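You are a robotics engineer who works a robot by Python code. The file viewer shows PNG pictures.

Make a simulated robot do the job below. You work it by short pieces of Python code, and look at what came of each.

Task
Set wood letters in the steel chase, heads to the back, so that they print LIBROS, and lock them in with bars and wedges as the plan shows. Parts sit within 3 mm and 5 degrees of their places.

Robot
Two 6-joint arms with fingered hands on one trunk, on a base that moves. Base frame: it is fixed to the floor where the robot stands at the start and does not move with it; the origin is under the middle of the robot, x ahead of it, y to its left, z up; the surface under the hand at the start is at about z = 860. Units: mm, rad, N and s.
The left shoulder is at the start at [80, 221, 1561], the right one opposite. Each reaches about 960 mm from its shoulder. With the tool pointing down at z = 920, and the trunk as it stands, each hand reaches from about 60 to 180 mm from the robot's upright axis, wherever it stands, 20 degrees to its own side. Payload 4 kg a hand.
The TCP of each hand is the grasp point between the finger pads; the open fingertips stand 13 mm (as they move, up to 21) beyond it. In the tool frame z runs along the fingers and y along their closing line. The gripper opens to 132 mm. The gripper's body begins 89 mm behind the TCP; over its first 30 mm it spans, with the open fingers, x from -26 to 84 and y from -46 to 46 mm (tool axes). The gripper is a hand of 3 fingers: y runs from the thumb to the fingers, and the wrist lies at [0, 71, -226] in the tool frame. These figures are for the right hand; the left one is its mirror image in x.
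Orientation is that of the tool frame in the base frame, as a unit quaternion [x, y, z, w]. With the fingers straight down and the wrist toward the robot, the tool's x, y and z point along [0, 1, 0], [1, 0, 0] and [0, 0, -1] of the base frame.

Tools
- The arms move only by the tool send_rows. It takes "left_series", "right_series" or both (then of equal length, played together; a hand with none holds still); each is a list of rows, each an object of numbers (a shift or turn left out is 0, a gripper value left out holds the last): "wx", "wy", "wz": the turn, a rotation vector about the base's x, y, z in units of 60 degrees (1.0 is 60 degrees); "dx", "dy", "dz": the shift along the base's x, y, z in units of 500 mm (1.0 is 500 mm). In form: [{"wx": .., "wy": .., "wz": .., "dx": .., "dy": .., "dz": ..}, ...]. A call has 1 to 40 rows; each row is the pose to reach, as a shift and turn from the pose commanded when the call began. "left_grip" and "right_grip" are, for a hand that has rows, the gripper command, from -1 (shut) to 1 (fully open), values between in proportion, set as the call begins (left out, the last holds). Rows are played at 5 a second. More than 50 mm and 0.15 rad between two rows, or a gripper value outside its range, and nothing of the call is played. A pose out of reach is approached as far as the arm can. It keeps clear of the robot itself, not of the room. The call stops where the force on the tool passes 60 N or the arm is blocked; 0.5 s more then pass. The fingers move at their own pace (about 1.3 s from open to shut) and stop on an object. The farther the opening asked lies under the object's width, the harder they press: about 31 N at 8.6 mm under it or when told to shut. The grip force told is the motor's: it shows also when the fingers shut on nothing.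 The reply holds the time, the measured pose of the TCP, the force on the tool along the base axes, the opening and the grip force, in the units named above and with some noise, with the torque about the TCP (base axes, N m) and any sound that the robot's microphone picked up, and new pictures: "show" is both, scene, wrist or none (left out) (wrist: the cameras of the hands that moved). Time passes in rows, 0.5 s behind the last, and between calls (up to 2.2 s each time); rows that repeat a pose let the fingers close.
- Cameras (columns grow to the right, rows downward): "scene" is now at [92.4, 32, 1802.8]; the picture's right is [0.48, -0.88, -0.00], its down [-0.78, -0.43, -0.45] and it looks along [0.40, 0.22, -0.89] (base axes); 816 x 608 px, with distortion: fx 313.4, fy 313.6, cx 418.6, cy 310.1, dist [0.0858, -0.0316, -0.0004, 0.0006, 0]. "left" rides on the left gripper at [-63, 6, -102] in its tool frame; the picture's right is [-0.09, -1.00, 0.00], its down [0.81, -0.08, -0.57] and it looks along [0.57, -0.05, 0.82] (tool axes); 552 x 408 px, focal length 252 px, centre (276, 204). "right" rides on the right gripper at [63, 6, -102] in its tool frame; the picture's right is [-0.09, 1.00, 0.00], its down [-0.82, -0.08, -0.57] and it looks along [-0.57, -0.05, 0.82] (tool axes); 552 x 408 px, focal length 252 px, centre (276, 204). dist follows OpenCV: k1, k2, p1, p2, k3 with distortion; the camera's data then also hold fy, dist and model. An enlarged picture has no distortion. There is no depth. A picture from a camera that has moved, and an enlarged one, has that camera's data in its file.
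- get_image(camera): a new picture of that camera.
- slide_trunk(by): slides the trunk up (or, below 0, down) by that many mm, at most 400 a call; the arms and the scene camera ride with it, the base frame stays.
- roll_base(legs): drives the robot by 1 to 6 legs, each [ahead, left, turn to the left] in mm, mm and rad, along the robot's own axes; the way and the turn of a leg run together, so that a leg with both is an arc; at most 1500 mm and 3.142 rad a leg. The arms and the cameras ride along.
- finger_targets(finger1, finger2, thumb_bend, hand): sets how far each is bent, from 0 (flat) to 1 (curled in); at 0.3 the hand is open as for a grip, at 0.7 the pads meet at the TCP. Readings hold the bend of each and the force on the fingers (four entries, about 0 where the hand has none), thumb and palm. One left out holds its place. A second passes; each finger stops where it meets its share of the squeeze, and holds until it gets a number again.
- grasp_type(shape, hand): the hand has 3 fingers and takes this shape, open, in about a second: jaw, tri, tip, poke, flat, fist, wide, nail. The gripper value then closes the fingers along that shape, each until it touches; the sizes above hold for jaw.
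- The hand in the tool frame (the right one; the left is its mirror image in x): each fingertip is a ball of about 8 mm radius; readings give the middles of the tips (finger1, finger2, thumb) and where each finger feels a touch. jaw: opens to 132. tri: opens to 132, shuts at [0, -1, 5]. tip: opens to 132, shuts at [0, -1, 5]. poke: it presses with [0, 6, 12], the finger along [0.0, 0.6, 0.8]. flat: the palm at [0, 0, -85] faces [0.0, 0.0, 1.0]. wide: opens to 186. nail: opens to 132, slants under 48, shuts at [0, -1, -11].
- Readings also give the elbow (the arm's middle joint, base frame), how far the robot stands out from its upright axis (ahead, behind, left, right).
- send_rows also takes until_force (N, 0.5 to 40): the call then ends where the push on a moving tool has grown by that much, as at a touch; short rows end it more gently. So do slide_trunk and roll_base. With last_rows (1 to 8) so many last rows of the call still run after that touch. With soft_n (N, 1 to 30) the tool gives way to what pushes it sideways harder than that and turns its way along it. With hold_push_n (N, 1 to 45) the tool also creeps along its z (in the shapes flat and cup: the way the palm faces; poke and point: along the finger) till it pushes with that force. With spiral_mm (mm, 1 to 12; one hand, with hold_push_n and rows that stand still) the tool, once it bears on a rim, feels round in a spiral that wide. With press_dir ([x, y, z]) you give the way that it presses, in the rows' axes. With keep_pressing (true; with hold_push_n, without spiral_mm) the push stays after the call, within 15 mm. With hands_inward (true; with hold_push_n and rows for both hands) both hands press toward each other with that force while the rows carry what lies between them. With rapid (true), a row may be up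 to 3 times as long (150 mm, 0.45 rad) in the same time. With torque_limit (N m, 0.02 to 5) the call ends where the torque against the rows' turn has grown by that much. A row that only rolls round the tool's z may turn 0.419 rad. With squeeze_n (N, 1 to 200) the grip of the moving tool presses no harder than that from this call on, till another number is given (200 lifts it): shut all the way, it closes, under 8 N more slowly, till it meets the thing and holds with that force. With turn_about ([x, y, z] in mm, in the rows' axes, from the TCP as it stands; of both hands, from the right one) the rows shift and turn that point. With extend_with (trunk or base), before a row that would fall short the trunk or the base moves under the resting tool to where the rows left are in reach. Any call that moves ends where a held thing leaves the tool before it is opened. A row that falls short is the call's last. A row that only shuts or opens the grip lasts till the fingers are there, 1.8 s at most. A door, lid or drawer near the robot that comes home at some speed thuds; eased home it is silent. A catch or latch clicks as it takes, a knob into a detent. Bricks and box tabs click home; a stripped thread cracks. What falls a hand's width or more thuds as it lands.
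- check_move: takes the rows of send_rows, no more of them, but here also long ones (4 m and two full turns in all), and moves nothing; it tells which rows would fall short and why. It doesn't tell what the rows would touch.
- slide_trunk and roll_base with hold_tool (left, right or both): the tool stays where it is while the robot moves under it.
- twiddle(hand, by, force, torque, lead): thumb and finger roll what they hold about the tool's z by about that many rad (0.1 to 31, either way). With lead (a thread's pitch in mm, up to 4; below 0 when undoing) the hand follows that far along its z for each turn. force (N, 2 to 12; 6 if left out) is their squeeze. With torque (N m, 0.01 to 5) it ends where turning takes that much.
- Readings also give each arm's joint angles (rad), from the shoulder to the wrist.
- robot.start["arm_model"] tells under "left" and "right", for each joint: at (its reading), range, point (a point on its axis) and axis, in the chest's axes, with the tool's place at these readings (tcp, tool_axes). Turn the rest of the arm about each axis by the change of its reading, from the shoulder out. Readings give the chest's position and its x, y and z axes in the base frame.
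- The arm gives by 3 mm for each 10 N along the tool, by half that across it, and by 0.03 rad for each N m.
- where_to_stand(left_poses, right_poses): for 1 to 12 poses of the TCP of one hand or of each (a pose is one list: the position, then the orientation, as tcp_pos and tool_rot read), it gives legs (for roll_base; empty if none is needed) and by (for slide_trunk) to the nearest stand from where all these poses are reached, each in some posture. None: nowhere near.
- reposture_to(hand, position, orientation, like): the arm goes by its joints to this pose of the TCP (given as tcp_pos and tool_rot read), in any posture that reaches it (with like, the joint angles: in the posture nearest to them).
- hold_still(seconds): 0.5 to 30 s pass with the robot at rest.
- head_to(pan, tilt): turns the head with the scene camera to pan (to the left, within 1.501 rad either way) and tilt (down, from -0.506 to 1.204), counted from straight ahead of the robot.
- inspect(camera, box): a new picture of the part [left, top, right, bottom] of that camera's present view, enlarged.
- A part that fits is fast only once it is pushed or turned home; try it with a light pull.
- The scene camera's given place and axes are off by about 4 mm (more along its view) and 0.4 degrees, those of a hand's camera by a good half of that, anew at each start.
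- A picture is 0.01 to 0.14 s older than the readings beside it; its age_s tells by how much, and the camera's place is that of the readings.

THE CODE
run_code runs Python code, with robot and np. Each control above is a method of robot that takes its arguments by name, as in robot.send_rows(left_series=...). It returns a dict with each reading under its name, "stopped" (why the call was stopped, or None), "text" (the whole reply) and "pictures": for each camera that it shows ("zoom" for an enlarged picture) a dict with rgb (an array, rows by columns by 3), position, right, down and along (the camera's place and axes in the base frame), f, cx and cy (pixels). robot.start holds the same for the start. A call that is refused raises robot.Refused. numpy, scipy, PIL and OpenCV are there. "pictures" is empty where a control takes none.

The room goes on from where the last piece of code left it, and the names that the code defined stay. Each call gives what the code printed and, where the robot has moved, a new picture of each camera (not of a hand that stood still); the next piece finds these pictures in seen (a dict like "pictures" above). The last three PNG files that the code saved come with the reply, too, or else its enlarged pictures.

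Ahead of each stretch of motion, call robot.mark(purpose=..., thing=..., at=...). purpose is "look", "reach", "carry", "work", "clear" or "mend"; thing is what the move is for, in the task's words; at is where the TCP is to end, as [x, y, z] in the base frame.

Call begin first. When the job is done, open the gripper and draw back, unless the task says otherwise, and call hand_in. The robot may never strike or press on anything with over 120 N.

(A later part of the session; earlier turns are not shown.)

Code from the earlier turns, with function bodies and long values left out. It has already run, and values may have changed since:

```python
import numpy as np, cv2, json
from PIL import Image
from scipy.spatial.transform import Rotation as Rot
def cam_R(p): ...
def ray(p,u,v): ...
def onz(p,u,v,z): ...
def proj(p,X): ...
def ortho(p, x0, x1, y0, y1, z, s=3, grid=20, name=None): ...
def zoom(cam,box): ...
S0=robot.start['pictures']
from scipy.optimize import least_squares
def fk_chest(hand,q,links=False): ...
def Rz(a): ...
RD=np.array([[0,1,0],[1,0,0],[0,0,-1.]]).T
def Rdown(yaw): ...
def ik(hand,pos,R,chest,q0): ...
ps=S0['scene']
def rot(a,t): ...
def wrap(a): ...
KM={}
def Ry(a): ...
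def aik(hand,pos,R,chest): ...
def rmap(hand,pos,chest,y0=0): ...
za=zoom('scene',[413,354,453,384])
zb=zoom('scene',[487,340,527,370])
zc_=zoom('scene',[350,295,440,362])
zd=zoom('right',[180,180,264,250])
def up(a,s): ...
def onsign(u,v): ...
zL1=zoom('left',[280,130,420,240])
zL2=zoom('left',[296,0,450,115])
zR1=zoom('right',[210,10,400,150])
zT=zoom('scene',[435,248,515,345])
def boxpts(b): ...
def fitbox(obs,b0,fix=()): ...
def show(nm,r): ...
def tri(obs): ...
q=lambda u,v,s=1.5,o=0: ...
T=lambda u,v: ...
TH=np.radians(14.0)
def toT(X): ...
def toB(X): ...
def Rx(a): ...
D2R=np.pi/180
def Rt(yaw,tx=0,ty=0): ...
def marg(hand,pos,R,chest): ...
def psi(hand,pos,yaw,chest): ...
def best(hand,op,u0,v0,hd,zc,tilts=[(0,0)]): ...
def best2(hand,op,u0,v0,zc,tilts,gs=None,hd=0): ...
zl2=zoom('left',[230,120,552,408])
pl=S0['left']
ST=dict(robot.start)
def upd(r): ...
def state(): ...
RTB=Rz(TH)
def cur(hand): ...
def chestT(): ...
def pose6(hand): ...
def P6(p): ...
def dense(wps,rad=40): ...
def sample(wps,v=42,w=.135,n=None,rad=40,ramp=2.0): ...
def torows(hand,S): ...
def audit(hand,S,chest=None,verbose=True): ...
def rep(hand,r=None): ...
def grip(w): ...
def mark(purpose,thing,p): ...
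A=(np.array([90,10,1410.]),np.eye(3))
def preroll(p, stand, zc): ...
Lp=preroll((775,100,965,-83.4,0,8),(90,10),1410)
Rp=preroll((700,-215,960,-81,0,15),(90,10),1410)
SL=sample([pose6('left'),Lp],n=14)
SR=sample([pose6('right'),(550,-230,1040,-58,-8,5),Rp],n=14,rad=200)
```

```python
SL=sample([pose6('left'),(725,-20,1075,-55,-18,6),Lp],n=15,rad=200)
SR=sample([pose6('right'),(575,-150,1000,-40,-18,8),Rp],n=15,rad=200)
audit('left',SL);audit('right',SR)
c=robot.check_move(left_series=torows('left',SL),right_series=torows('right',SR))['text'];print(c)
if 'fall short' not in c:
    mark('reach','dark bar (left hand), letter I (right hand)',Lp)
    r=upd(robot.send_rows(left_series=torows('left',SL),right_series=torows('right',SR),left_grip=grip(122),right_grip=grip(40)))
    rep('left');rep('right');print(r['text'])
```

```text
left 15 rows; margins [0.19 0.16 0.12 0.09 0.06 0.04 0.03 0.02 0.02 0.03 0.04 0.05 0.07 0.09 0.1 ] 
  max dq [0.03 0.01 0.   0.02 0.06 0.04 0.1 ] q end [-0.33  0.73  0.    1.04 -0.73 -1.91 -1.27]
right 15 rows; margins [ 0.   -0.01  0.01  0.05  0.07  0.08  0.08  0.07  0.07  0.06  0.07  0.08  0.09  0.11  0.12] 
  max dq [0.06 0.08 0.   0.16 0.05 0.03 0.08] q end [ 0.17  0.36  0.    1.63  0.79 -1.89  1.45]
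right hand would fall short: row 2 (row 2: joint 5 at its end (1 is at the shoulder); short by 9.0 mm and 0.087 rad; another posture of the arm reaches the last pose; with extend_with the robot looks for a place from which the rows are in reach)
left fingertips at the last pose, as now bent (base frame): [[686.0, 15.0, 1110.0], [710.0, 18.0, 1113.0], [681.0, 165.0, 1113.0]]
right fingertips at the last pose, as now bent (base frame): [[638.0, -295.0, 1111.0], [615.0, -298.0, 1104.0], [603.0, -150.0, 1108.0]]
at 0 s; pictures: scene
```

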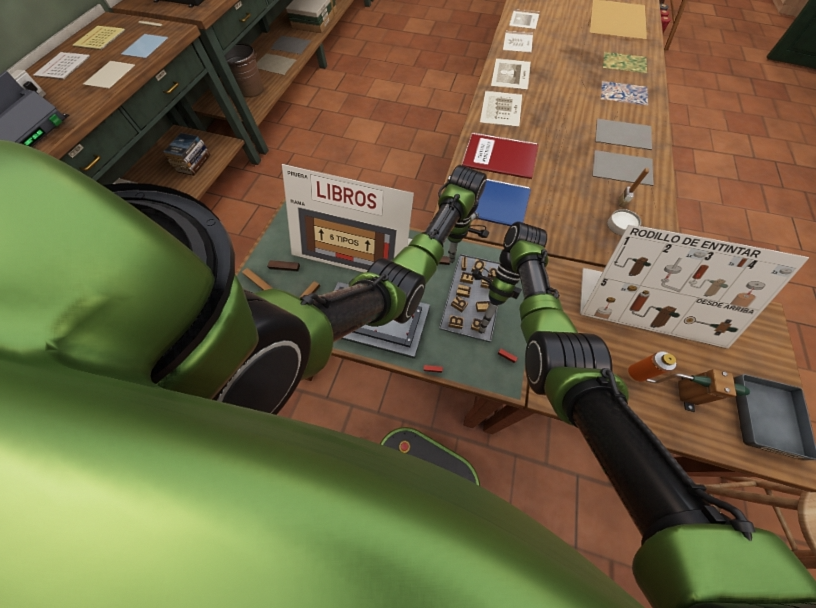

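```python
def fkT(hand,q,chest):
    p,R=fk_chest(hand,q);return chest[1]@p+chest[0],chest[1]@R
def e6(p,R,yref):
    e=Rot.from_matrix(RD.T@R).as_euler('ZXY',degrees=True);y=-e[0];y+=360*np.round((yref-y)/360);return np.r_[p,y,e[1],e[2]]
def jway(hand,a,b,n=6,chest=None,bump=None):
    # way points between poses a and b, straight in joint space
    chest=chest or chestT();a=P6(a);b=P6(b)
    qa=aik(hand,a[:3],Rt(*a[3:]),chest)[0][0];qb=aik(hand,b[:3],Rt(*b[3:]),chest)[0][0];out=[];y=a[3]
    for t in np.linspace(0,1,n+1)[1:-1]:
        q=qa+(qb-qa)*t
        if bump is not None: q=q+np.array(bump)*np.sin(np.pi*t)
        e=e6(*fkT(hand,q,chest),y);y=e[3];out.append(e)
    return out
SR=sample([pose6('right')]+jway('right',pose6('right'),Rp,bump=[0,0,0,0,0,.15,0])+[Rp],n=15,rad=200)
audit('right',SR);print(SR)
c=robot.check_move(left_series=torows('left',SL),right_series=torows('right',SR))['text'];print(c)
if 'fall short' not in c:
    mark('reach','dark bar (left hand), letter I (right hand)',Lp)
    r=upd(robot.send_rows(left_series=torows('left',SL),right_series=torows('right',SR),left_grip=grip(122),right_grip=grip(40)))
    rep('left');rep('right');print(r['text'])
```

```text
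right 15 rows; margins [0.02 0.04 0.07 0.1  0.13 0.16 0.18 0.2  0.21 0.21 0.2  0.18 0.15 0.12 0.12] 
  max dq [0.06 0.04 0.   0.11 0.05 0.03 0.1 ] q end [ 0.17  0.36  0.    1.63  0.79 -1.89  1.45]
[[ 563.31  -99.38  986.92  -15.47   -0.57    0.26]
 [ 574.52 -111.96  989.37  -19.88   -2.52    1.3 ]
 [ 589.19 -129.08  992.93  -25.85   -5.06    2.74]
 [ 602.12 -147.28  997.69  -32.     -7.19    4.38]
 [ 612.98 -166.59 1003.78  -38.32   -8.85    6.24]
 [ 621.46 -186.99 1011.12  -44.79  -10.      8.22]
 [ 627.02 -208.48 1019.68  -51.37  -10.57   10.21]
 [ 629.25 -230.89 1029.47  -58.    -10.52   12.14]
 [ 627.57 -254.   1040.41  -64.6    -9.89   13.81]
 [ 621.25 -277.61 1052.54  -71.11   -8.62   15.14]
 [ 609.81 -301.17 1065.86  -77.47   -6.85   15.97]
 [ 592.34 -324.34 1080.45  -83.65   -4.62   16.2 ]
 [ 569.22 -346.05 1095.88  -89.57   -2.27   15.8 ]
 [ 550.02 -360.7  1107.22  -93.64   -0.57   15.2 ]
 [ 543.61 -365.57 1111.    -95.      0.     15.  ]]
every row is in reach
left fingertips at the last pose, as now bent (base frame): [[686.0, 15.0, 1110.0], [710.0, 18.0, 1113.0], [681.0, 165.0, 1113.0]]
right fingertips at the last pose, as now bent (base frame): [[638.0, -295.0, 1111.0], [615.0, -298.0, 1104.0], [603.0, -150.0, 1108.0]]
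left pose [ 689.7   -78.48 1115.4   -97.45    0.01    7.93] F [-0.34 -0.53  0.2 ] w 120.9 gf 0.0 stop None t 4.3 zc 1559.9
right pose [ 541.62 -366.1  1113.1   -94.78   -0.28   14.86] F [-0.99 -0.27 -0.5 ] w 39.5 gf 0.0 stop None t 4.3 zc 1559.9
time: 4.3
left_tcp_pos: [688.2, 90.7, 1115.4]
left_tool_rot: [0.996, 0.057, 0.069, -0.004]
left_wrist_force: [-0.2, -0.6, 0.2]
left_wrist_torque: [0.0, 0.0, 0.03]
left_gripper_width: 120.9
left_grip_force: 0.0
left_shape: jaw
left_bend: [0.33, 0.33, 0.34]
left_finger forces: [0.0, 0.1, 0.0, 0.0, 0.1, 0.0]
left_fingertips: [[-11.9, 68.9, 5.0], [12.1, 68.7, 4.8], [0.3, -70.0, 3.8]]
left_joint angles: [-0.337, 0.712, 0.0, 1.086, -0.731, -1.927, -1.286]
left_elbow: [339.9, 133.5, 1304.1]
right_tcp_pos: [614.1, -224.2, 1113.1]
right_tool_rot: [0.988, 0.08, 0.129, -0.008]
right_wrist_force: [-0.9, -0.5, -0.5]
right_wrist_torque: [0.0, -0.01, 0.02]
right_gripper_width: 39.5
right_grip_force: 0.0
right_shape: jaw
right_bend: [0.58, 0.58, 0.58]
right_finger forces: [0.0, 0.0, 0.0, 0.0, 0.0, 0.0]
right_fingertips: [[12.1, 27.6, 5.4], [-12.4, 28.2, 5.1], [0.3, -29.5, 4.6]]
right_joint angles: [0.166, 0.354, 0.0, 1.656, 0.789, -1.908, 1.461]
right_elbow: [245.0, -248.1, 1222.2]
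left joints allow a turn about the tool's z of: [1.745, -0.175]
right joints allow a turn about the tool's z of: [1.571, -0.175]
trunk travel left (down, up): [-813.0, 27.0]
robot x, y, heading: [3.8, 2.2, -0.001]
stands out: [718.0, 290.0, 311.0, 360.0]
chest position: [5.1, -1.2, 1559.9]
chest axes: [[1.0, 0.0, -0.0032], [0.0, 1.0, 0.0006], [0.0032, -0.0006, 1.0]]
head pan, tilt: [0.501, 1.098]
at 4 s; pictures: scene, right, left
```

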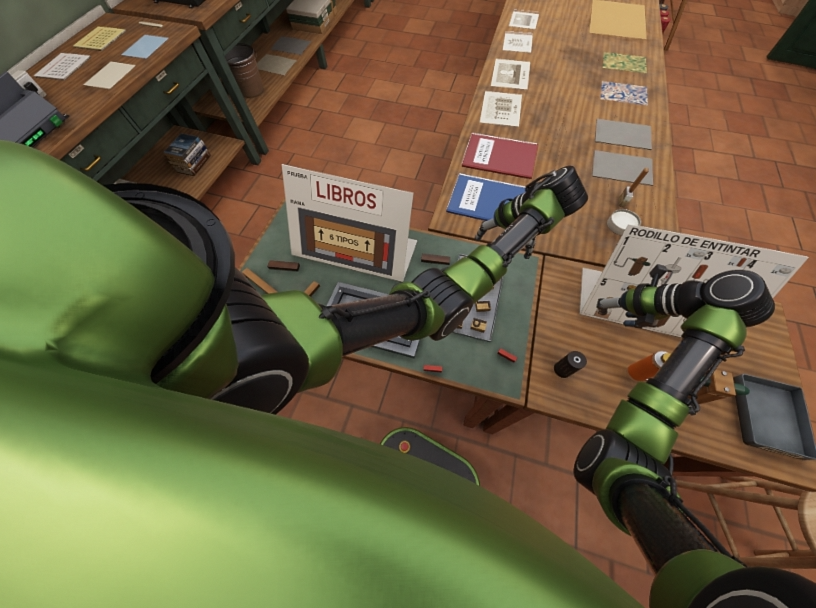

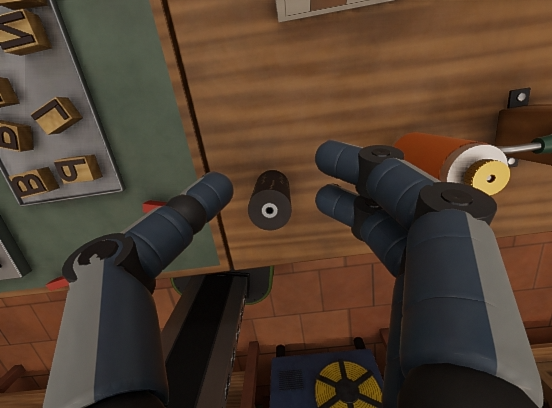

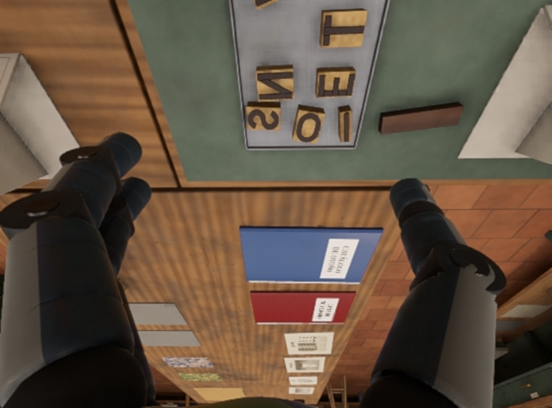

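```python
import pickle
PICS={}
def Z(name,cam,box,s=None):
    p=zoom(cam,box);p=dict(p);p['cam']=cam;p['name']=name;PICS[name]=p
    if s: Image.fromarray(up(p['rgb'],s)).save(name+'.png')
    return p
for n,p,c in [('zL1',zL1,'left'),('zL2',zL2,'left'),('zR1',zR1,'right'),('zT',zT,'scene'),('zc',zc_,'scene'),('za',za,'scene'),('zb',zb,'scene'),('zd',zd,'right')]:
    p=dict(p);p['cam']=c;p['name']=n;PICS[n]=p
Z('t1','left',[235,50,375,155],2);Z('t2','left',[365,70,485,160]);Z('t3','right',[0,80,150,210]);Z('s1','scene',[315,270,425,360],1.5);Z('s2','scene',[405,240,465,285])
x,y,h=ST['robot x, y, heading']
tgt=toB([90,10,0]);d=tgt[:2]-[x,y];dth=TH-h
# a leg with a turn is an arc: its chord is turned by half the turn
leg=Rz(-h-dth/2)[:2,:2]@d
print(leg,dth)
mark('reach','dark bar',(775,100,1116))
r=upd(robot.roll_base(legs=[[float(leg[0]),float(leg[1]),float(dth)]]))
print(r['stopped'],ST['robot x, y, heading'],toT(ST['robot x, y, heading'][:2]+[0]));rep('left');rep('right')
```

```text
[84.06 19.22] 0.24534609527920614
None [81.6, 28.2, 0.245] [86.    7.62  0.  ]
left pose [ 771.37  101.09 1117.3   -83.19    0.15    8.07] F [ 0.27  0.24 -1.1 ] w 120.9 gf 0.1 stop None t 6.5 zc 1560.5
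right pose [ 699.9  -214.9  1113.3   -80.75   -0.17   15.1 ] F [-0.44 -0.1  -0.3 ] w 39.6 gf 0.1 stop None t 6.5 zc 1560.5
at 6 s; pictures: scene, right, left, t1.png, s1.png
```

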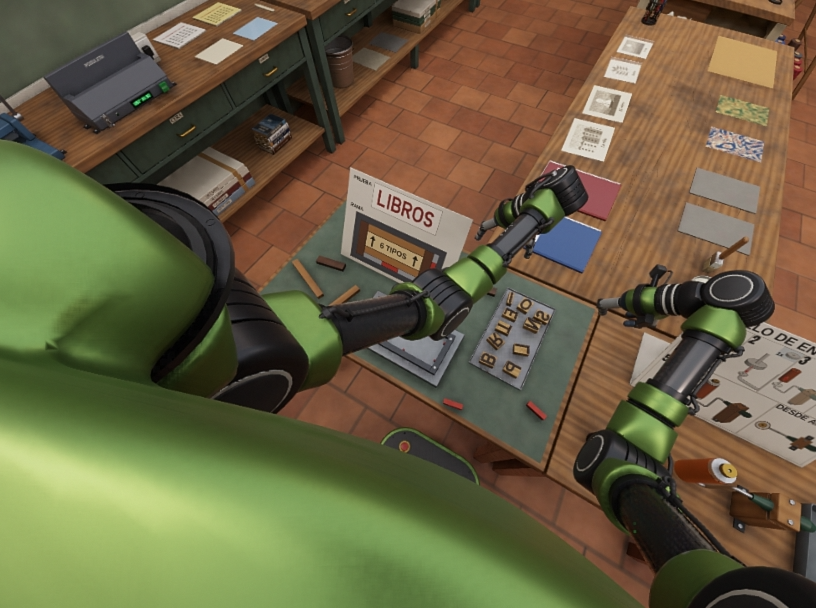

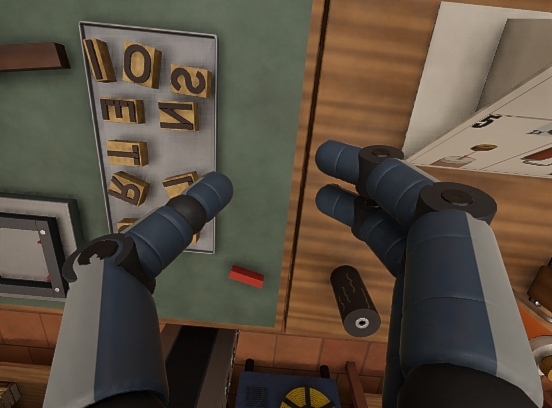

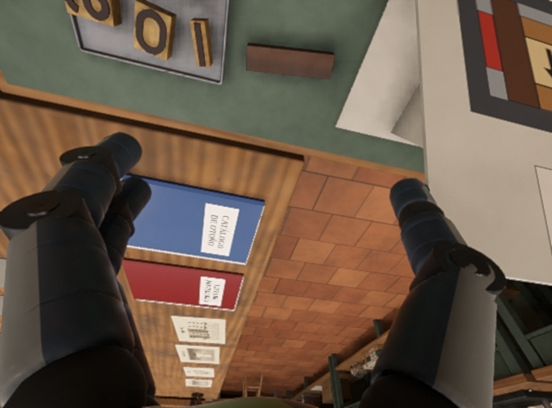

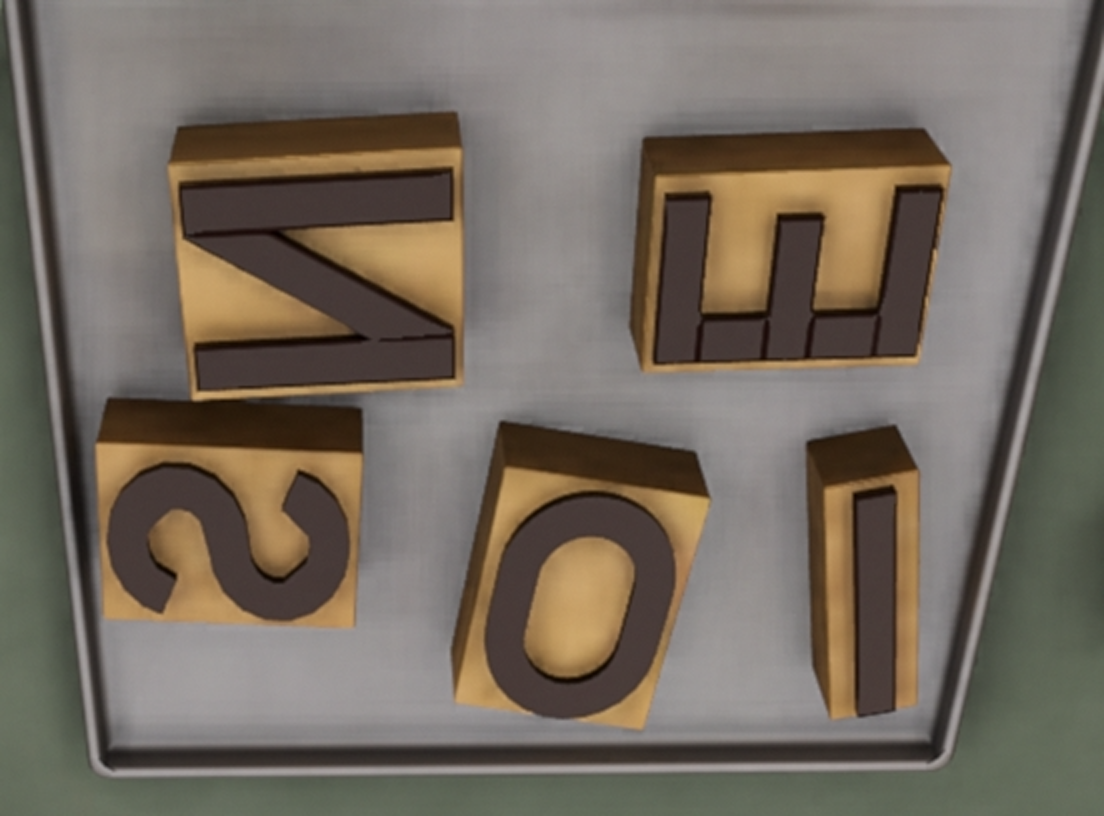

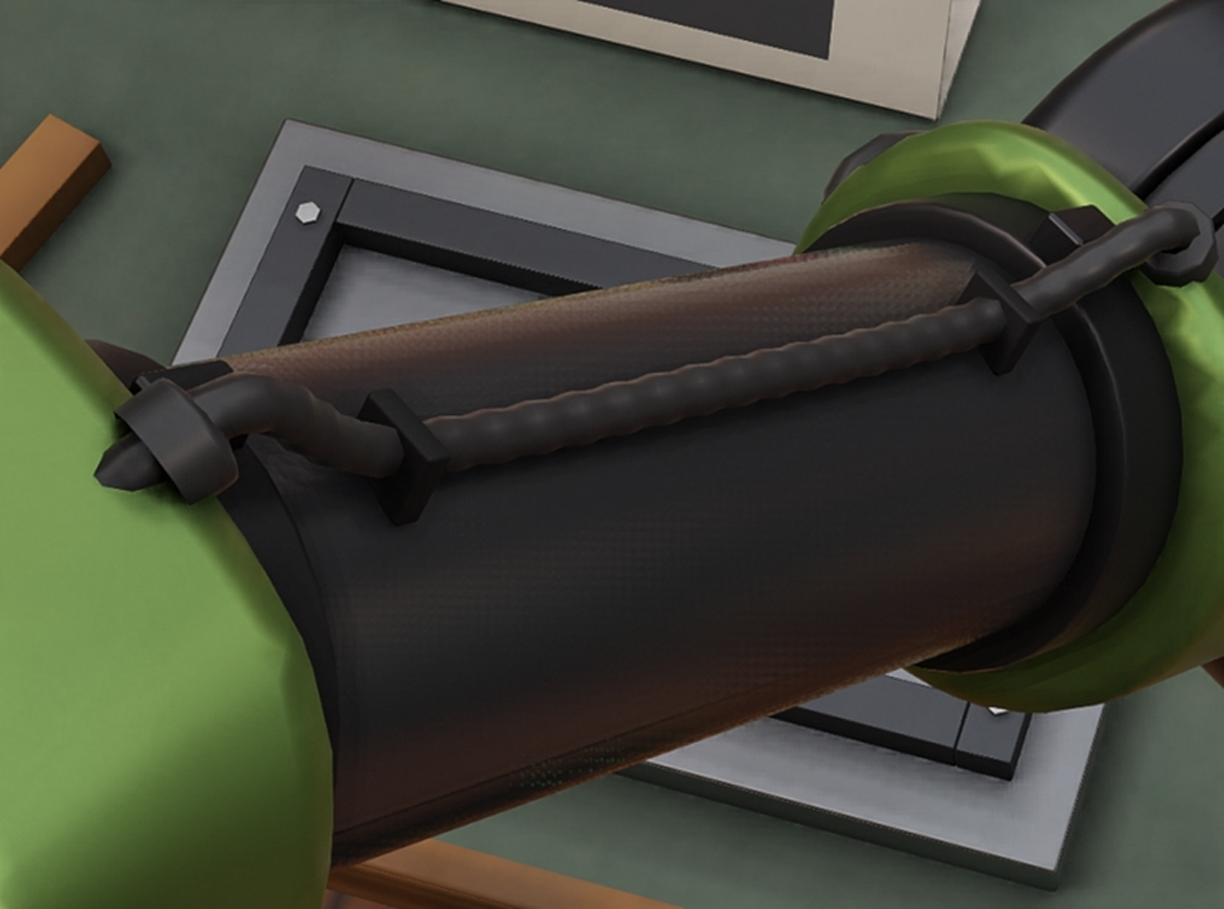

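```python
Z('t4','right',[70,10,230,160]);Z('t5','right',[0,20,100,95]);Z('t6','right',[0,185,110,310]);Z('t7','left',[120,0,345,100]);Z('t8','left',[235,15,345,100])
Z('s3','scene',[465,283,560,392],1.6);Z('s4','scene',[280,245,370,312]);Z('s5','scene',[385,315,475,390]);Z('s6','scene',[435,380,555,430])
mark('reach','dark bar',(771,101,967))
r=upd(robot.slide_trunk(by=-150));rep('left');rep('right')
Z('t9','left',[170,20,440,170],2);
```

```text
left pose [773.92 101.38 967.   -83.2    0.04   8.05] F [0.7  0.34 1.5 ] w 120.9 gf 0.1 stop None t 9.0 zc 1412.6
right pose [ 699.51 -215.63  964.2   -80.76   -0.29   15.08] F [0.34 0.12 0.3 ] w 39.6 gf 0.0 stop None t 9.0 zc 1412.6
at 9 s; pictures: scene, right, left, s3.png, t9.png
```

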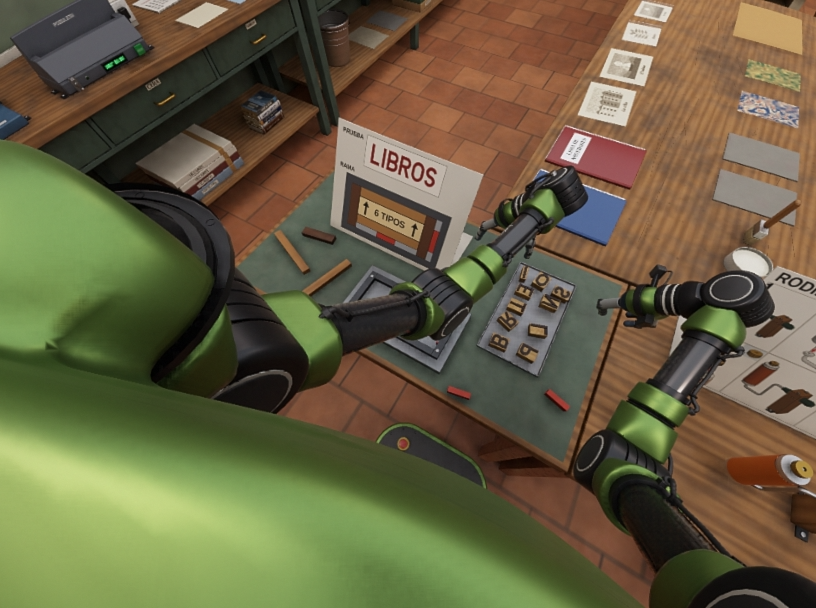

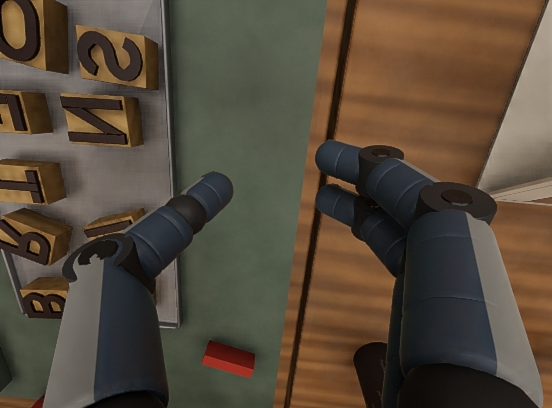

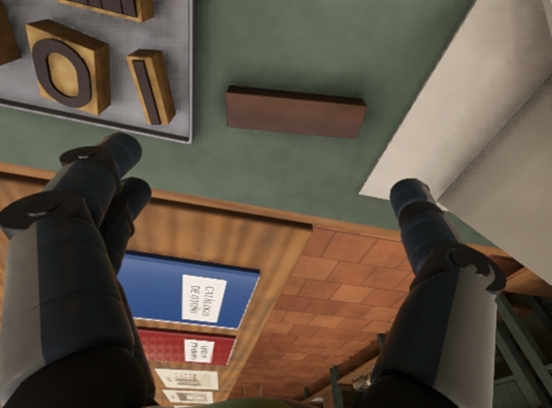

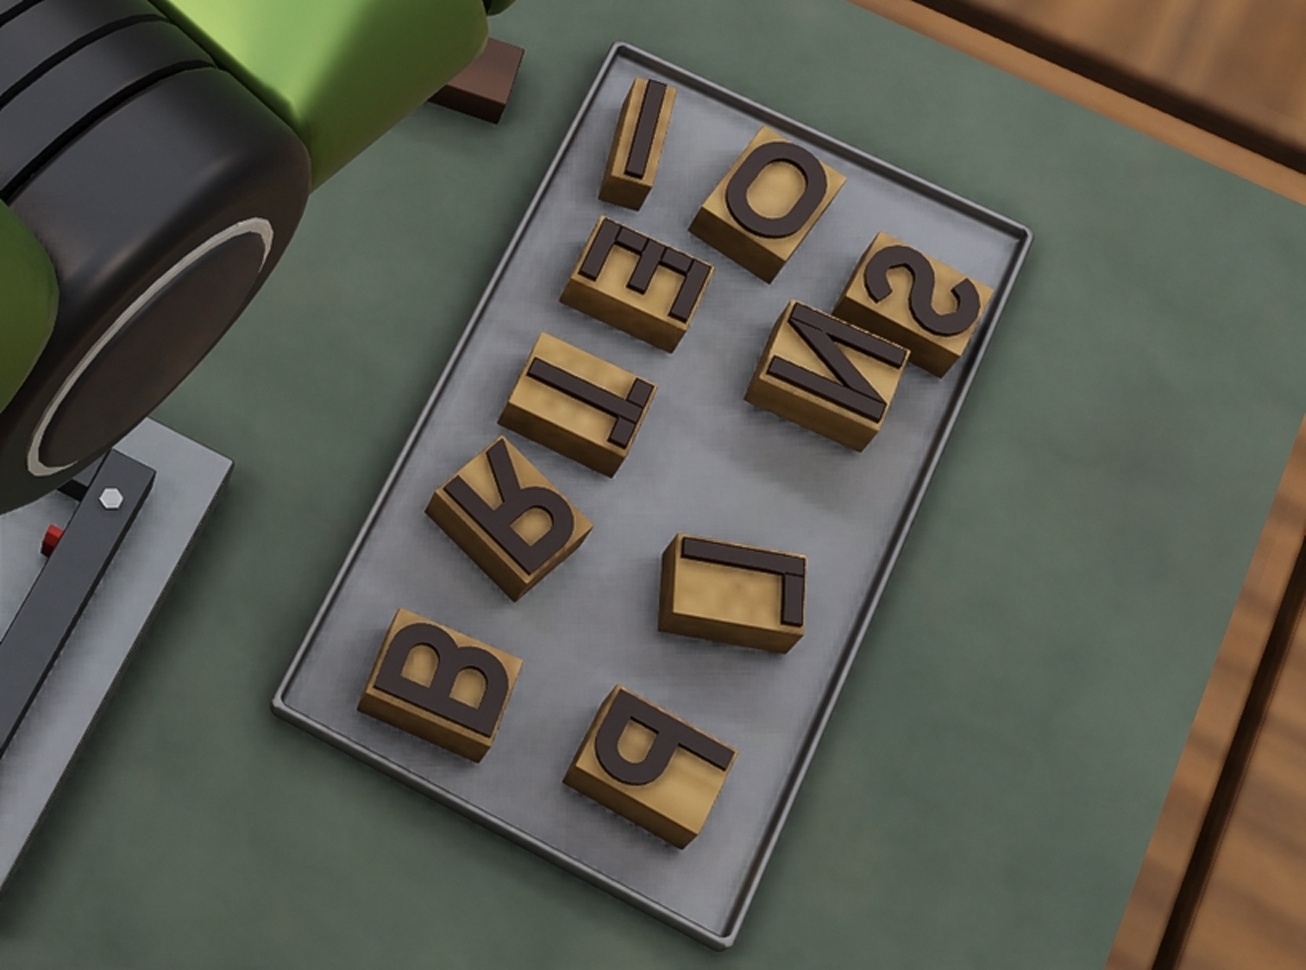

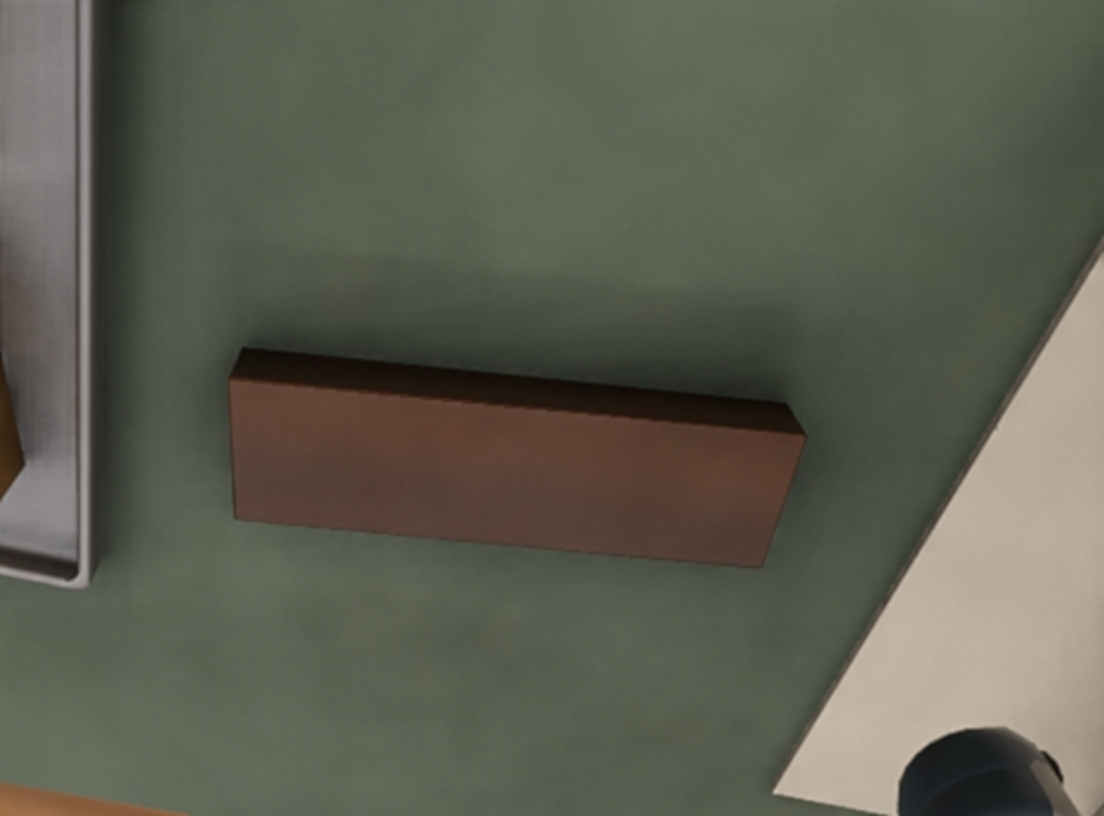

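```python
from scipy.ndimage import map_coordinates,gaussian_filter,gaussian_filter1d
CAL={c:np.zeros(6) for c in('scene','left','right')}
def camT(p,cal=None,extra=None):
    c=CAL[p['cam']] if cal is None else cal
    if extra is None: extra=p.get('extra')
    if extra is not None: c=c+extra
    if '_R' not in p:
        R=cam_R(p)@RTB;U,_,Vt=np.linalg.svd(R);p['_R']=U@Vt;p['_o']=toT(p['position'])
    return p['_o']+p['_R'].T@c[:3],Rot.from_rotvec(c[3:]*1e-3).as_matrix()@p['_R']
def pj(p,X,ct=None):
    o,R=ct or camT(p);c=(np.atleast_2d(X)-o)@R.T
    return np.stack([p['f']*c[:,0]/c[:,2]+p['cx'],p['f']*c[:,1]/c[:,2]+p['cy']],1)
def bk(p,u,v,z):
    o,R=camT(p);d=R.T@np.array([(u-p['cx'])/p['f'],(v-p['cy'])/p['f'],1]);return o+d*(z-o[2])/d[2]
def corner(b,c):
    # b: u,v,yaw deg,L,W,H,z0 (,roll,pitch deg) ; c: (sx,sy,top)
    c=np.atleast_2d(np.array(c,float));R=Rz(b[2]*D2R)
    if len(b)>7: R=R@Ry(b[8]*D2R)@Rx(b[7]*D2R)
    return np.array([b[0],b[1],b[6]])+(c*[b[3]/2,b[4]/2,b[5]])@R.T
CH=dict(letter=np.array([1,0,-1.]),light=np.array([1,0,-1.]),dark=np.array([1,-1,0.]),wedge=np.array([1,-1,0.]),lum=np.array([.33,.34,.33]))
def boxedges(b,o,kind):
    sides={(1,0):((1,-1),(1,1)),(0,1):((1,1),(-1,1)),(-1,0):((-1,1),(-1,-1)),(0,-1):((-1,-1),(1,-1))}
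    vis={}
    for n in sides:
        c=corner(b,(n[0],n[1],.5))[0];N=c-corner(b,(0,0,.5))[0];vis[n]=(o-c)@N/np.linalg.norm(N)/np.linalg.norm(o-c)
    E=[]
    for n,(a,c) in sides.items():
        if vis[n]>.08:
            E.append(((*a,1),(*c,1),'lum',(0,0,1)))
            if kind!='wedge': E.append(((*a,0),(*c,0),kind,(*n,1)))
        elif vis[n]<0.01: E.append(((*a,1),(*c,1),kind,(0,0,1)))
    if kind!='wedge':
      for sx in(1,-1):
        for sy in(1,-1):
            v1,v2=vis[(sx,0)],vis[(0,sy)]
            if max(v1,v2)>.15 and min(v1,v2)<0: E.append(((sx,sy,0),(sx,sy,1),kind,(sx,0,.5) if v1>v2 else (0,sy,.5)))
    return E
def findedge(p,A,B,I,ch,R,pol=1,minfrac=.3,mask=None):
    # A,B image ends, I a point on the bright side; returns two points on the line, weight
    key='_c'+ch
    if key not in p: p[key]=gaussian_filter(p['rgb'].astype(float)@CH[ch],1.0)
    im=p[key];L=np.linalg.norm(B-A)
    if L<12: return None
    t=(B-A)/L;n=np.array([-t[1],t[0]]);n=n if (I-A)@n>0 else -n
    s=np.linspace(.1,.9,int(np.clip(L/3,8,80)));P=A+np.outer(s,B-A);r=np.arange(-R-2,R+2.01,.5)
    ok=(P[:,0]>3)&(P[:,0]<im.shape[1]-4)&(P[:,1]>3)&(P[:,1]<im.shape[0]-4)
    if mask is not None: ok&=mask(s)
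    if ok.sum()<6: return None
    s=s[ok];P=P[ok];Q=P[:,None]+r[None,:,None]*n
    g=pol*np.gradient(map_coordinates(im,[Q[...,1],Q[...,0]],order=1,mode='nearest'),.5,axis=1)
    gs=np.sqrt(np.clip(g,0,None));best=(-1,)
    x=(s-s.mean())/max(np.ptp(s),1e-6);mx=min(R,.08*L*np.ptp(s)+1)
    for sl in np.arange(-mx,mx+.01,.5):
        sh=np.round(sl*x*2).astype(int);idx=np.clip(np.arange(len(r))[None]+sh[:,None],0,len(r)-1)
        sc=np.take_along_axis(gs,idx,1).mean(0)*(1-.25*(r/(R+2))**2);sc[:4]=0;sc[-4:]=0;k=sc.argmax()
        if sc[k]>best[0]: best=(sc[k],r[k],sl)
    d=best[1]+best[2]*x;off=[];st_=[]
    for i in range(len(s)):
        m=np.abs(r-d[i])<=2.5;gg=np.clip(g[i][m],0,None);st_.append(gg.max());w=gg**3
        off.append((w@r[m])/(w.sum()+1e-9))
    off=np.array(off);st_=np.array(st_);good=st_>max(.8,.4*np.percentile(st_,75))
    for it in range(3):
        if good.sum()<max(5,minfrac*len(s)): return None
        c=np.polyfit(s[good],off[good],1);e=off-np.polyval(c,s);good&=np.abs(e)<max(.6,2*e[good].std())
    if good.sum()<max(5,minfrac*len(s)): return None
    ss=np.array([s[good].min(),s[good].max()])
    return A+np.outer(ss,B-A)+np.outer(np.polyval(c,ss),n),min(1,np.sqrt(good.sum()/25))
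def detect(p,b,kind,Rmm,skip=None):
    ct=camT(p);out=[];px=p['f']/np.linalg.norm(corner(b,(0,0,1))[0]-ct[0])
    for a,c,ch,i in boxedges(b,ct[0],kind):
        if skip and skip(a,c): continue
        A,B,I=pj(p,corner(b,[a,c,i]),ct);f=findedge(p,A,B,I,ch,max(2.5,Rmm*px))
        if f: out.append((a,c,f[0],f[1]))
    return out
def eres(p,b,obs,ct=None):
    if not obs: return np.zeros(0)
    ct=ct or camT(p);A=pj(p,corner(b,[o[0] for o in obs]),ct);B=pj(p,corner(b,[o[1] for o in obs]),ct)
    t=B-A;t/=np.linalg.norm(t,axis=1)[:,None];n=np.stack([-t[:,1],t[:,0]],1);P=np.array([o[2] for o in obs]);w=np.array([o[3] for o in obs])
    return (np.einsum('ijk,ik->ij',P-A[:,None],n)*w[:,None]).ravel()
def coarse(p,b,kind,rng=9,yr=(0,)):
    key='_c'+kind
    if key not in p: p[key]=gaussian_filter(p['rgb'].astype(float)@CH[kind],1.0)
    ct=camT(p);px=p['f']/np.linalg.norm(corner(b,(0,0,1))[0]-ct[0]);best=(-1e9,)
    for dy in yr:
        b2=np.array(b,float);b2[2]+=dy;Pi=[];Po=[]
        for a,c,ch,i in boxedges(b2,ct[0],kind):
            if ch=='lum': continue
            A,B,I=pj(p,corner(b2,[a,c,i]),ct);L=np.linalg.norm(B-A);t=(B-A)/L;n=np.array([-t[1],t[0]]);n=n if (I-A)@n>0 else -n
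            P=A+np.outer(np.linspace(.1,.9,max(2,int(L/px/3))),B-A);Pi.append(P+n*px*1.2);Po.append(P-n*px*1.2)
        Pi=np.vstack(Pi);Po=np.vstack(Po);g=np.arange(-rng,rng+.1,.6)*px;G=np.stack(np.meshgrid(g,g),-1).reshape(-1,2)
        f=lambda P:map_coordinates(p[key],[(P[None]+G[:,None])[...,1],(P[None]+G[:,None])[...,0]],order=1,mode='nearest')
        sc=np.clip(f(Pi)-f(Po),-30,30).mean(1);k=sc.argmax()
        if sc[k]>best[0]:
            c=corner(b2,(0,0,.7))[0];X=bk(p,*(pj(p,c)[0]+G[k]),c[2]);b2[:2]=X[:2];best=(sc[k],b2)
    return best[1]
def fit1(p,b,kind,free=(0,1,2),rng=9,yr=(0,),Rs=(2.0,1.2,.7),skip=None,prior=None):
    b=np.array(b,float);b0=b.copy();free=list(free)
    if rng: b=coarse(p,b,kind,rng,yr)
    for Rm in Rs:
        obs=detect(p,b,kind,Rm,skip)
        if len(obs)<3: return b,[],9
        def f(v):
            c=b.copy();c[free]=v;return np.r_[eres(p,c,obs),(v-b0[free])*np.array([.02 if i<3 else .3 for i in free])]
        s=least_squares(f,b[free],loss='soft_l1',f_scale=.7);b[free]=s.x
    return b,obs,float(np.sqrt(np.mean(eres(p,b,obs)**2)))
def draw(p,items,s=1.5,name=None):
    im=up(p['rgb'],s).copy();o=camT(p)[0]
    for b,obs in items:
        for a,c,ch,i in boxedges(b,o,'x'):
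            A,B=((pj(p,corner(b,[a,c]))+.5)*s-.5)*16;cv2.line(im,tuple(int(x) for x in A),tuple(int(x) for x in B),(0,255,255),1,cv2.LINE_AA,4)
        for ob in obs or []:
            for P in ob[2]: cv2.circle(im,tuple(int(x) for x in ((P+.5)*s-.5)*16),40,(255,0,255),1,cv2.LINE_AA,4)
    if name: Image.fromarray(im).save(name)
    return im
OBJ=dict(d1=[777.5,117,96.6,103,26.5,16,860],I=[779,15,9,45,16,20,862],O=[778,-32,-9,45,36,20,862],S=[760,-92,85,45,33,20,862],N=[716,-78,92,45,37,20,862],E=[722,0,91,45,31,20,862],T=[665,-3,90,45,33,20,862],R=[612,3,-111.7,45,34,20,862],B=[543,0,-84,45,34,20,862],L=[623,-79,107.6,45,30,20,862],P=[553,-78,95,45,33,20,862])
KIND={k:'letter' for k in OBJ};KIND['d1']='dark'
def inview(p,b,m=-5):
    uv=pj(p,corner(b,[(x,y,1) for x in(1,-1) for y in(1,-1)]));h,w=p['rgb'].shape[:2]
    return np.all((uv>m)&(uv<[w-m,h-m]))
for n in ['s3','t1','t9']:
    p=PICS[n];it=[]
    for k,b in OBJ.items():
        if inview(p,b) and not(n=='s3' and k=='d1'):
            b2,obs,e=fit1(p,b,KIND[k],free=(0,1,2,3,4,5),rng=12,yr=(-6,-3,0,3,6));it.append((b2,obs));print(n,k,b2,len(obs),round(e,2))
    draw(p,it,1.6,n+'.png')
print([robot.get_image(camera='left')['pictures']['left']['position'] for i in range(4)])
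```

```text
s3 I [776.26  18.23   8.71  45.    15.61  19.32 862.  ] 6 0.26
s3 O [775.28 -33.69 -10.54  44.96  36.    19.46 862.  ] 5 0.11
s3 S [762.79 -94.98  85.88  45.01  32.06  17.03 862.  ] 5 0.23
s3 N [719.32 -77.28  90.99  44.83  36.89  19.38 862.  ] 7 0.33
s3 E [720.55  -3.15  89.91  45.01  30.35  19.66 862.  ] 5 0.2
s3 T [664.3   -2.1   89.95  45.    31.88  19.51 862.  ] 5 0.25
s3 R [ 611.7     2.92 -111.41   44.92   34.1    18.87  862.  ] 7 0.23
s3 B [542.92  -0.08 -86.55  45.    33.98  19.29 862.  ] 5 0.24
s3 L [623.15 -76.72 107.81  44.92  29.95  19.87 862.  ] 8 0.3
s3 P [550.92 -74.08  86.72  44.99  34.13  19.42 862.  ] 5 0.18
t1 I [773.3   10.66   9.21  44.7   15.67  19.24 862.  ] 7 0.19
t1 O [772.47 -41.35 -10.71  44.75  35.71  19.29 862.  ] 7 0.23
t1 S [ 758.45 -102.3    85.87   44.92   31.76   19.34  862.  ] 7 0.23
t1 N [716.08 -84.7   91.01  44.96  35.94  19.67 862.  ] 7 0.25
t1 E [717.44 -10.55  89.94  44.86  29.65  19.89 862.  ] 7 0.28
t9 d1 [774.04 114.91  96.67 102.19  26.12  15.58 860.  ] 7 0.19
[array([ 655.1,  252. , 1058.4]), array([ 655.1,  252. , 1058.4]), array([ 655.1,  252. , 1058.4]), array([ 655.1,  252. , 1058.4])]
at 9 s; pictures: s3.png, t1.png, t9.png
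```

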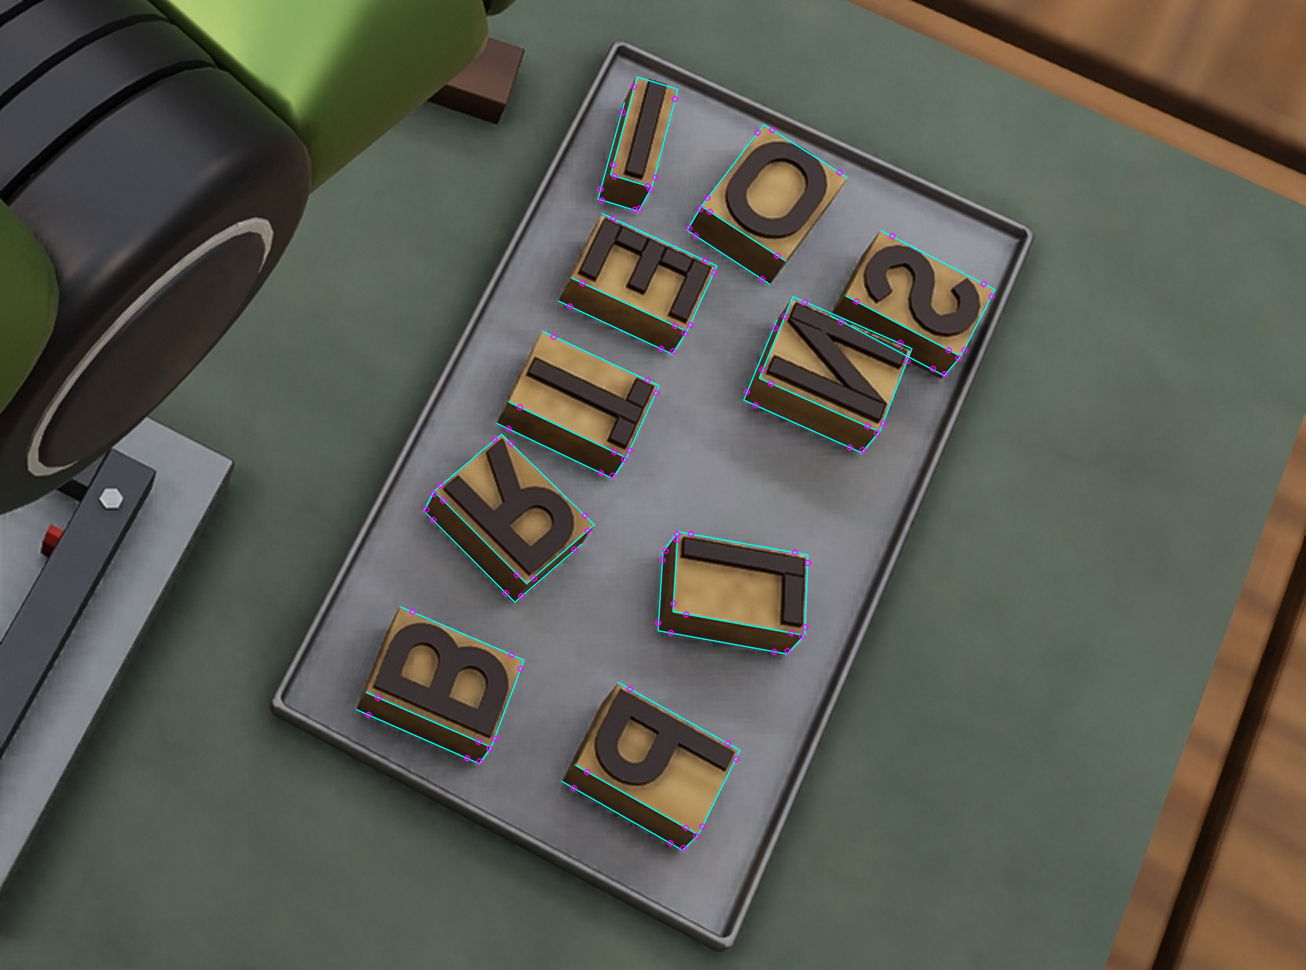

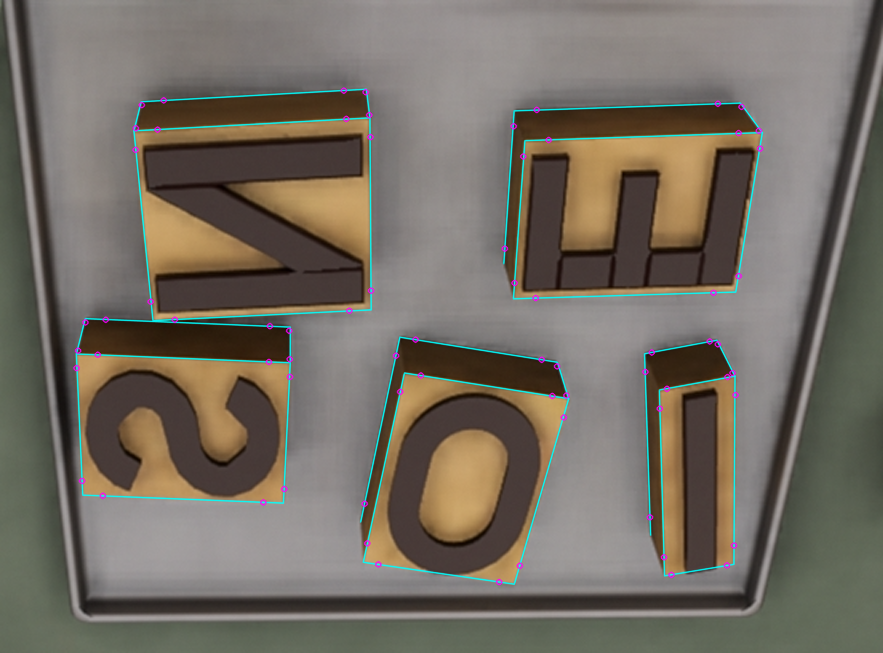

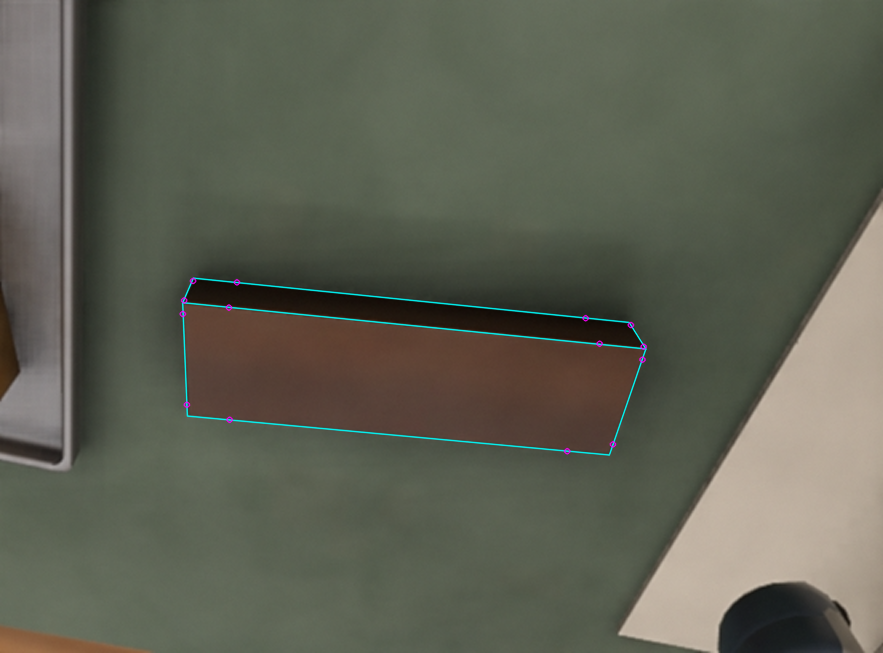

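```python
Z('u1','left',[0,0,200,145]);Z('u2','right',[0,0,200,160]);Z('u3','scene',[470,255,585,385]);Z('u4','scene',[265,215,360,300]);Z('u5','right',[190,320,280,390]);Z('u6','scene',[435,375,580,420])
USE={'s3':'IOERBLPT','t1':'IOSNE','t9':['d1'],'zL1':['d1'],'zL2':'IE','zR1':'LP','zT':'IBRT','t2':['d1'],'t3':'NL','t4':'IOSNE','t7':['d1','I','O'],'t8':['d1'],'u1':'IO','u2':'SN','u3':'IOERBLPT'}
OBS=[]
DIM=dict(I=16,O=36,S=32,N=36,E=30,T=32,R=34,B=34,L=30,P=34)
for k,w in DIM.items(): OBJ[k][4]=w;OBJ[k][5]=19.6
OBJ['d1'][3:6]=[102.3,26.2,15.7]
OBJ['O'][:3]=[775,-36,-10.6];OBJ['S'][:3]=[761,-97,85.9];OBJ['B'][2]=-86.5;OBJ['P'][:3]=[551,-75,86.7];OBJ['I'][:2]=[776,15];OBJ['d1'][:2]=[776,116]
for n,ks in USE.items():
    for k in ks:
        b2,obs,e=fit1(PICS[n],OBJ[k],KIND[k],free=(0,1,2),rng=10)
        ok=len(obs)>=4 and e<.9
        print(n,k,b2[:3],len(obs),round(e,2),'' if ok else 'DROP')
        if ok: OBS.append((n,k,obs))
```

```text
s3 I [776.16  18.23   8.7 ] 7 0.3 
s3 O [775.24 -33.7  -10.54] 5 0.12 
s3 E [720.51  -3.15  89.92] 5 0.27 
s3 R [ 611.44    2.95 -111.41] 7 0.3 
s3 B [542.84  -0.06 -86.55] 5 0.26 
s3 L [623.25 -76.75 107.81] 8 0.3 
s3 P [550.85 -74.05  86.71] 5 0.2 
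s3 T [664.3   -2.09  89.94] 5 0.27 
t1 I [773.32  10.67   9.33] 7 0.47 
t1 O [772.47 -41.35 -10.69] 7 0.48 
t1 S [ 758.44 -102.28   85.89] 7 0.38 
t1 N [716.11 -84.7   91.01] 7 0.27 
t1 E [717.59 -10.49  89.94] 7 0.43 
t9 d1 [774.04 114.9   96.66] 7 0.25 
zL1 d1 [777.77 117.15  96.69] 8 0.55 
zL2 I [780.1   14.68   9.14] 5 0.39 
zL2 E [723.04   1.34  91.  ] 0 9 DROP
zR1 L [623.22 -78.55 107.86] 4 1.64 DROP
zR1 P [548.93 -75.79  86.85] 4 1.38 DROP
zT I [776.59  18.99   8.89] 5 0.1 
zT B [543.32   0.48 -86.51] 5 0.24 
zT R [ 611.94    3.52 -111.39] 8 0.27 
zT T [664.78  -1.51  89.76] 7 0.18 
t2 d1 [770.1  112.31  96.75] 8 0.28 
t3 N [718.2  -76.39  92.  ] 0 9 DROP
t3 L [623.86 -73.33 107.66] 8 0.5 
t4 I [778.73  19.91   9.27] 7 0.35 
t4 O [777.81 -32.87 -10.7 ] 7 0.55 
t4 S [763.51 -94.69  85.78] 6 0.5 
t4 N [720.72 -77.02  90.98] 7 0.41 
t4 E [722.1   -1.86  90.02] 7 0.52 
t7 d1 [774.31 114.54  96.59] 5 0.44 
t7 I [776.65  11.21   9.06] 7 0.42 
t7 O [775.64 -40.96 -10.8 ] 7 0.39 
t8 d1 [774.35 114.61  96.7 ] 7 1.01 DROP
u1 I [776.88  11.92   9.11] 8 0.72 
u1 O [775.95 -40.27 -10.74] 8 0.66 
u2 S [761.6  -94.72  85.89] 6 1.71 DROP
u2 N [718.2  -76.75  91.02] 7 1.59 DROP
u3 I [776.7   18.17   8.69] 6 0.28 
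u3 O [775.76 -33.84 -10.62] 5 0.16 
u3 E [720.8   -3.26  89.79] 5 0.27 
u3 R [ 612.      2.8  -111.39] 7 0.25 
u3 B [543.38  -0.17 -86.64] 5 0.28 
u3 L [623.8  -76.87 107.83] 8 0.31 
u3 P [551.39 -74.21  86.69] 5 0.25 
u3 T [664.8   -2.23  89.67] 5 0.24
at 9 s; pictures: 055_zoom.png, 056_zoom.png, 057_zoom.png
```

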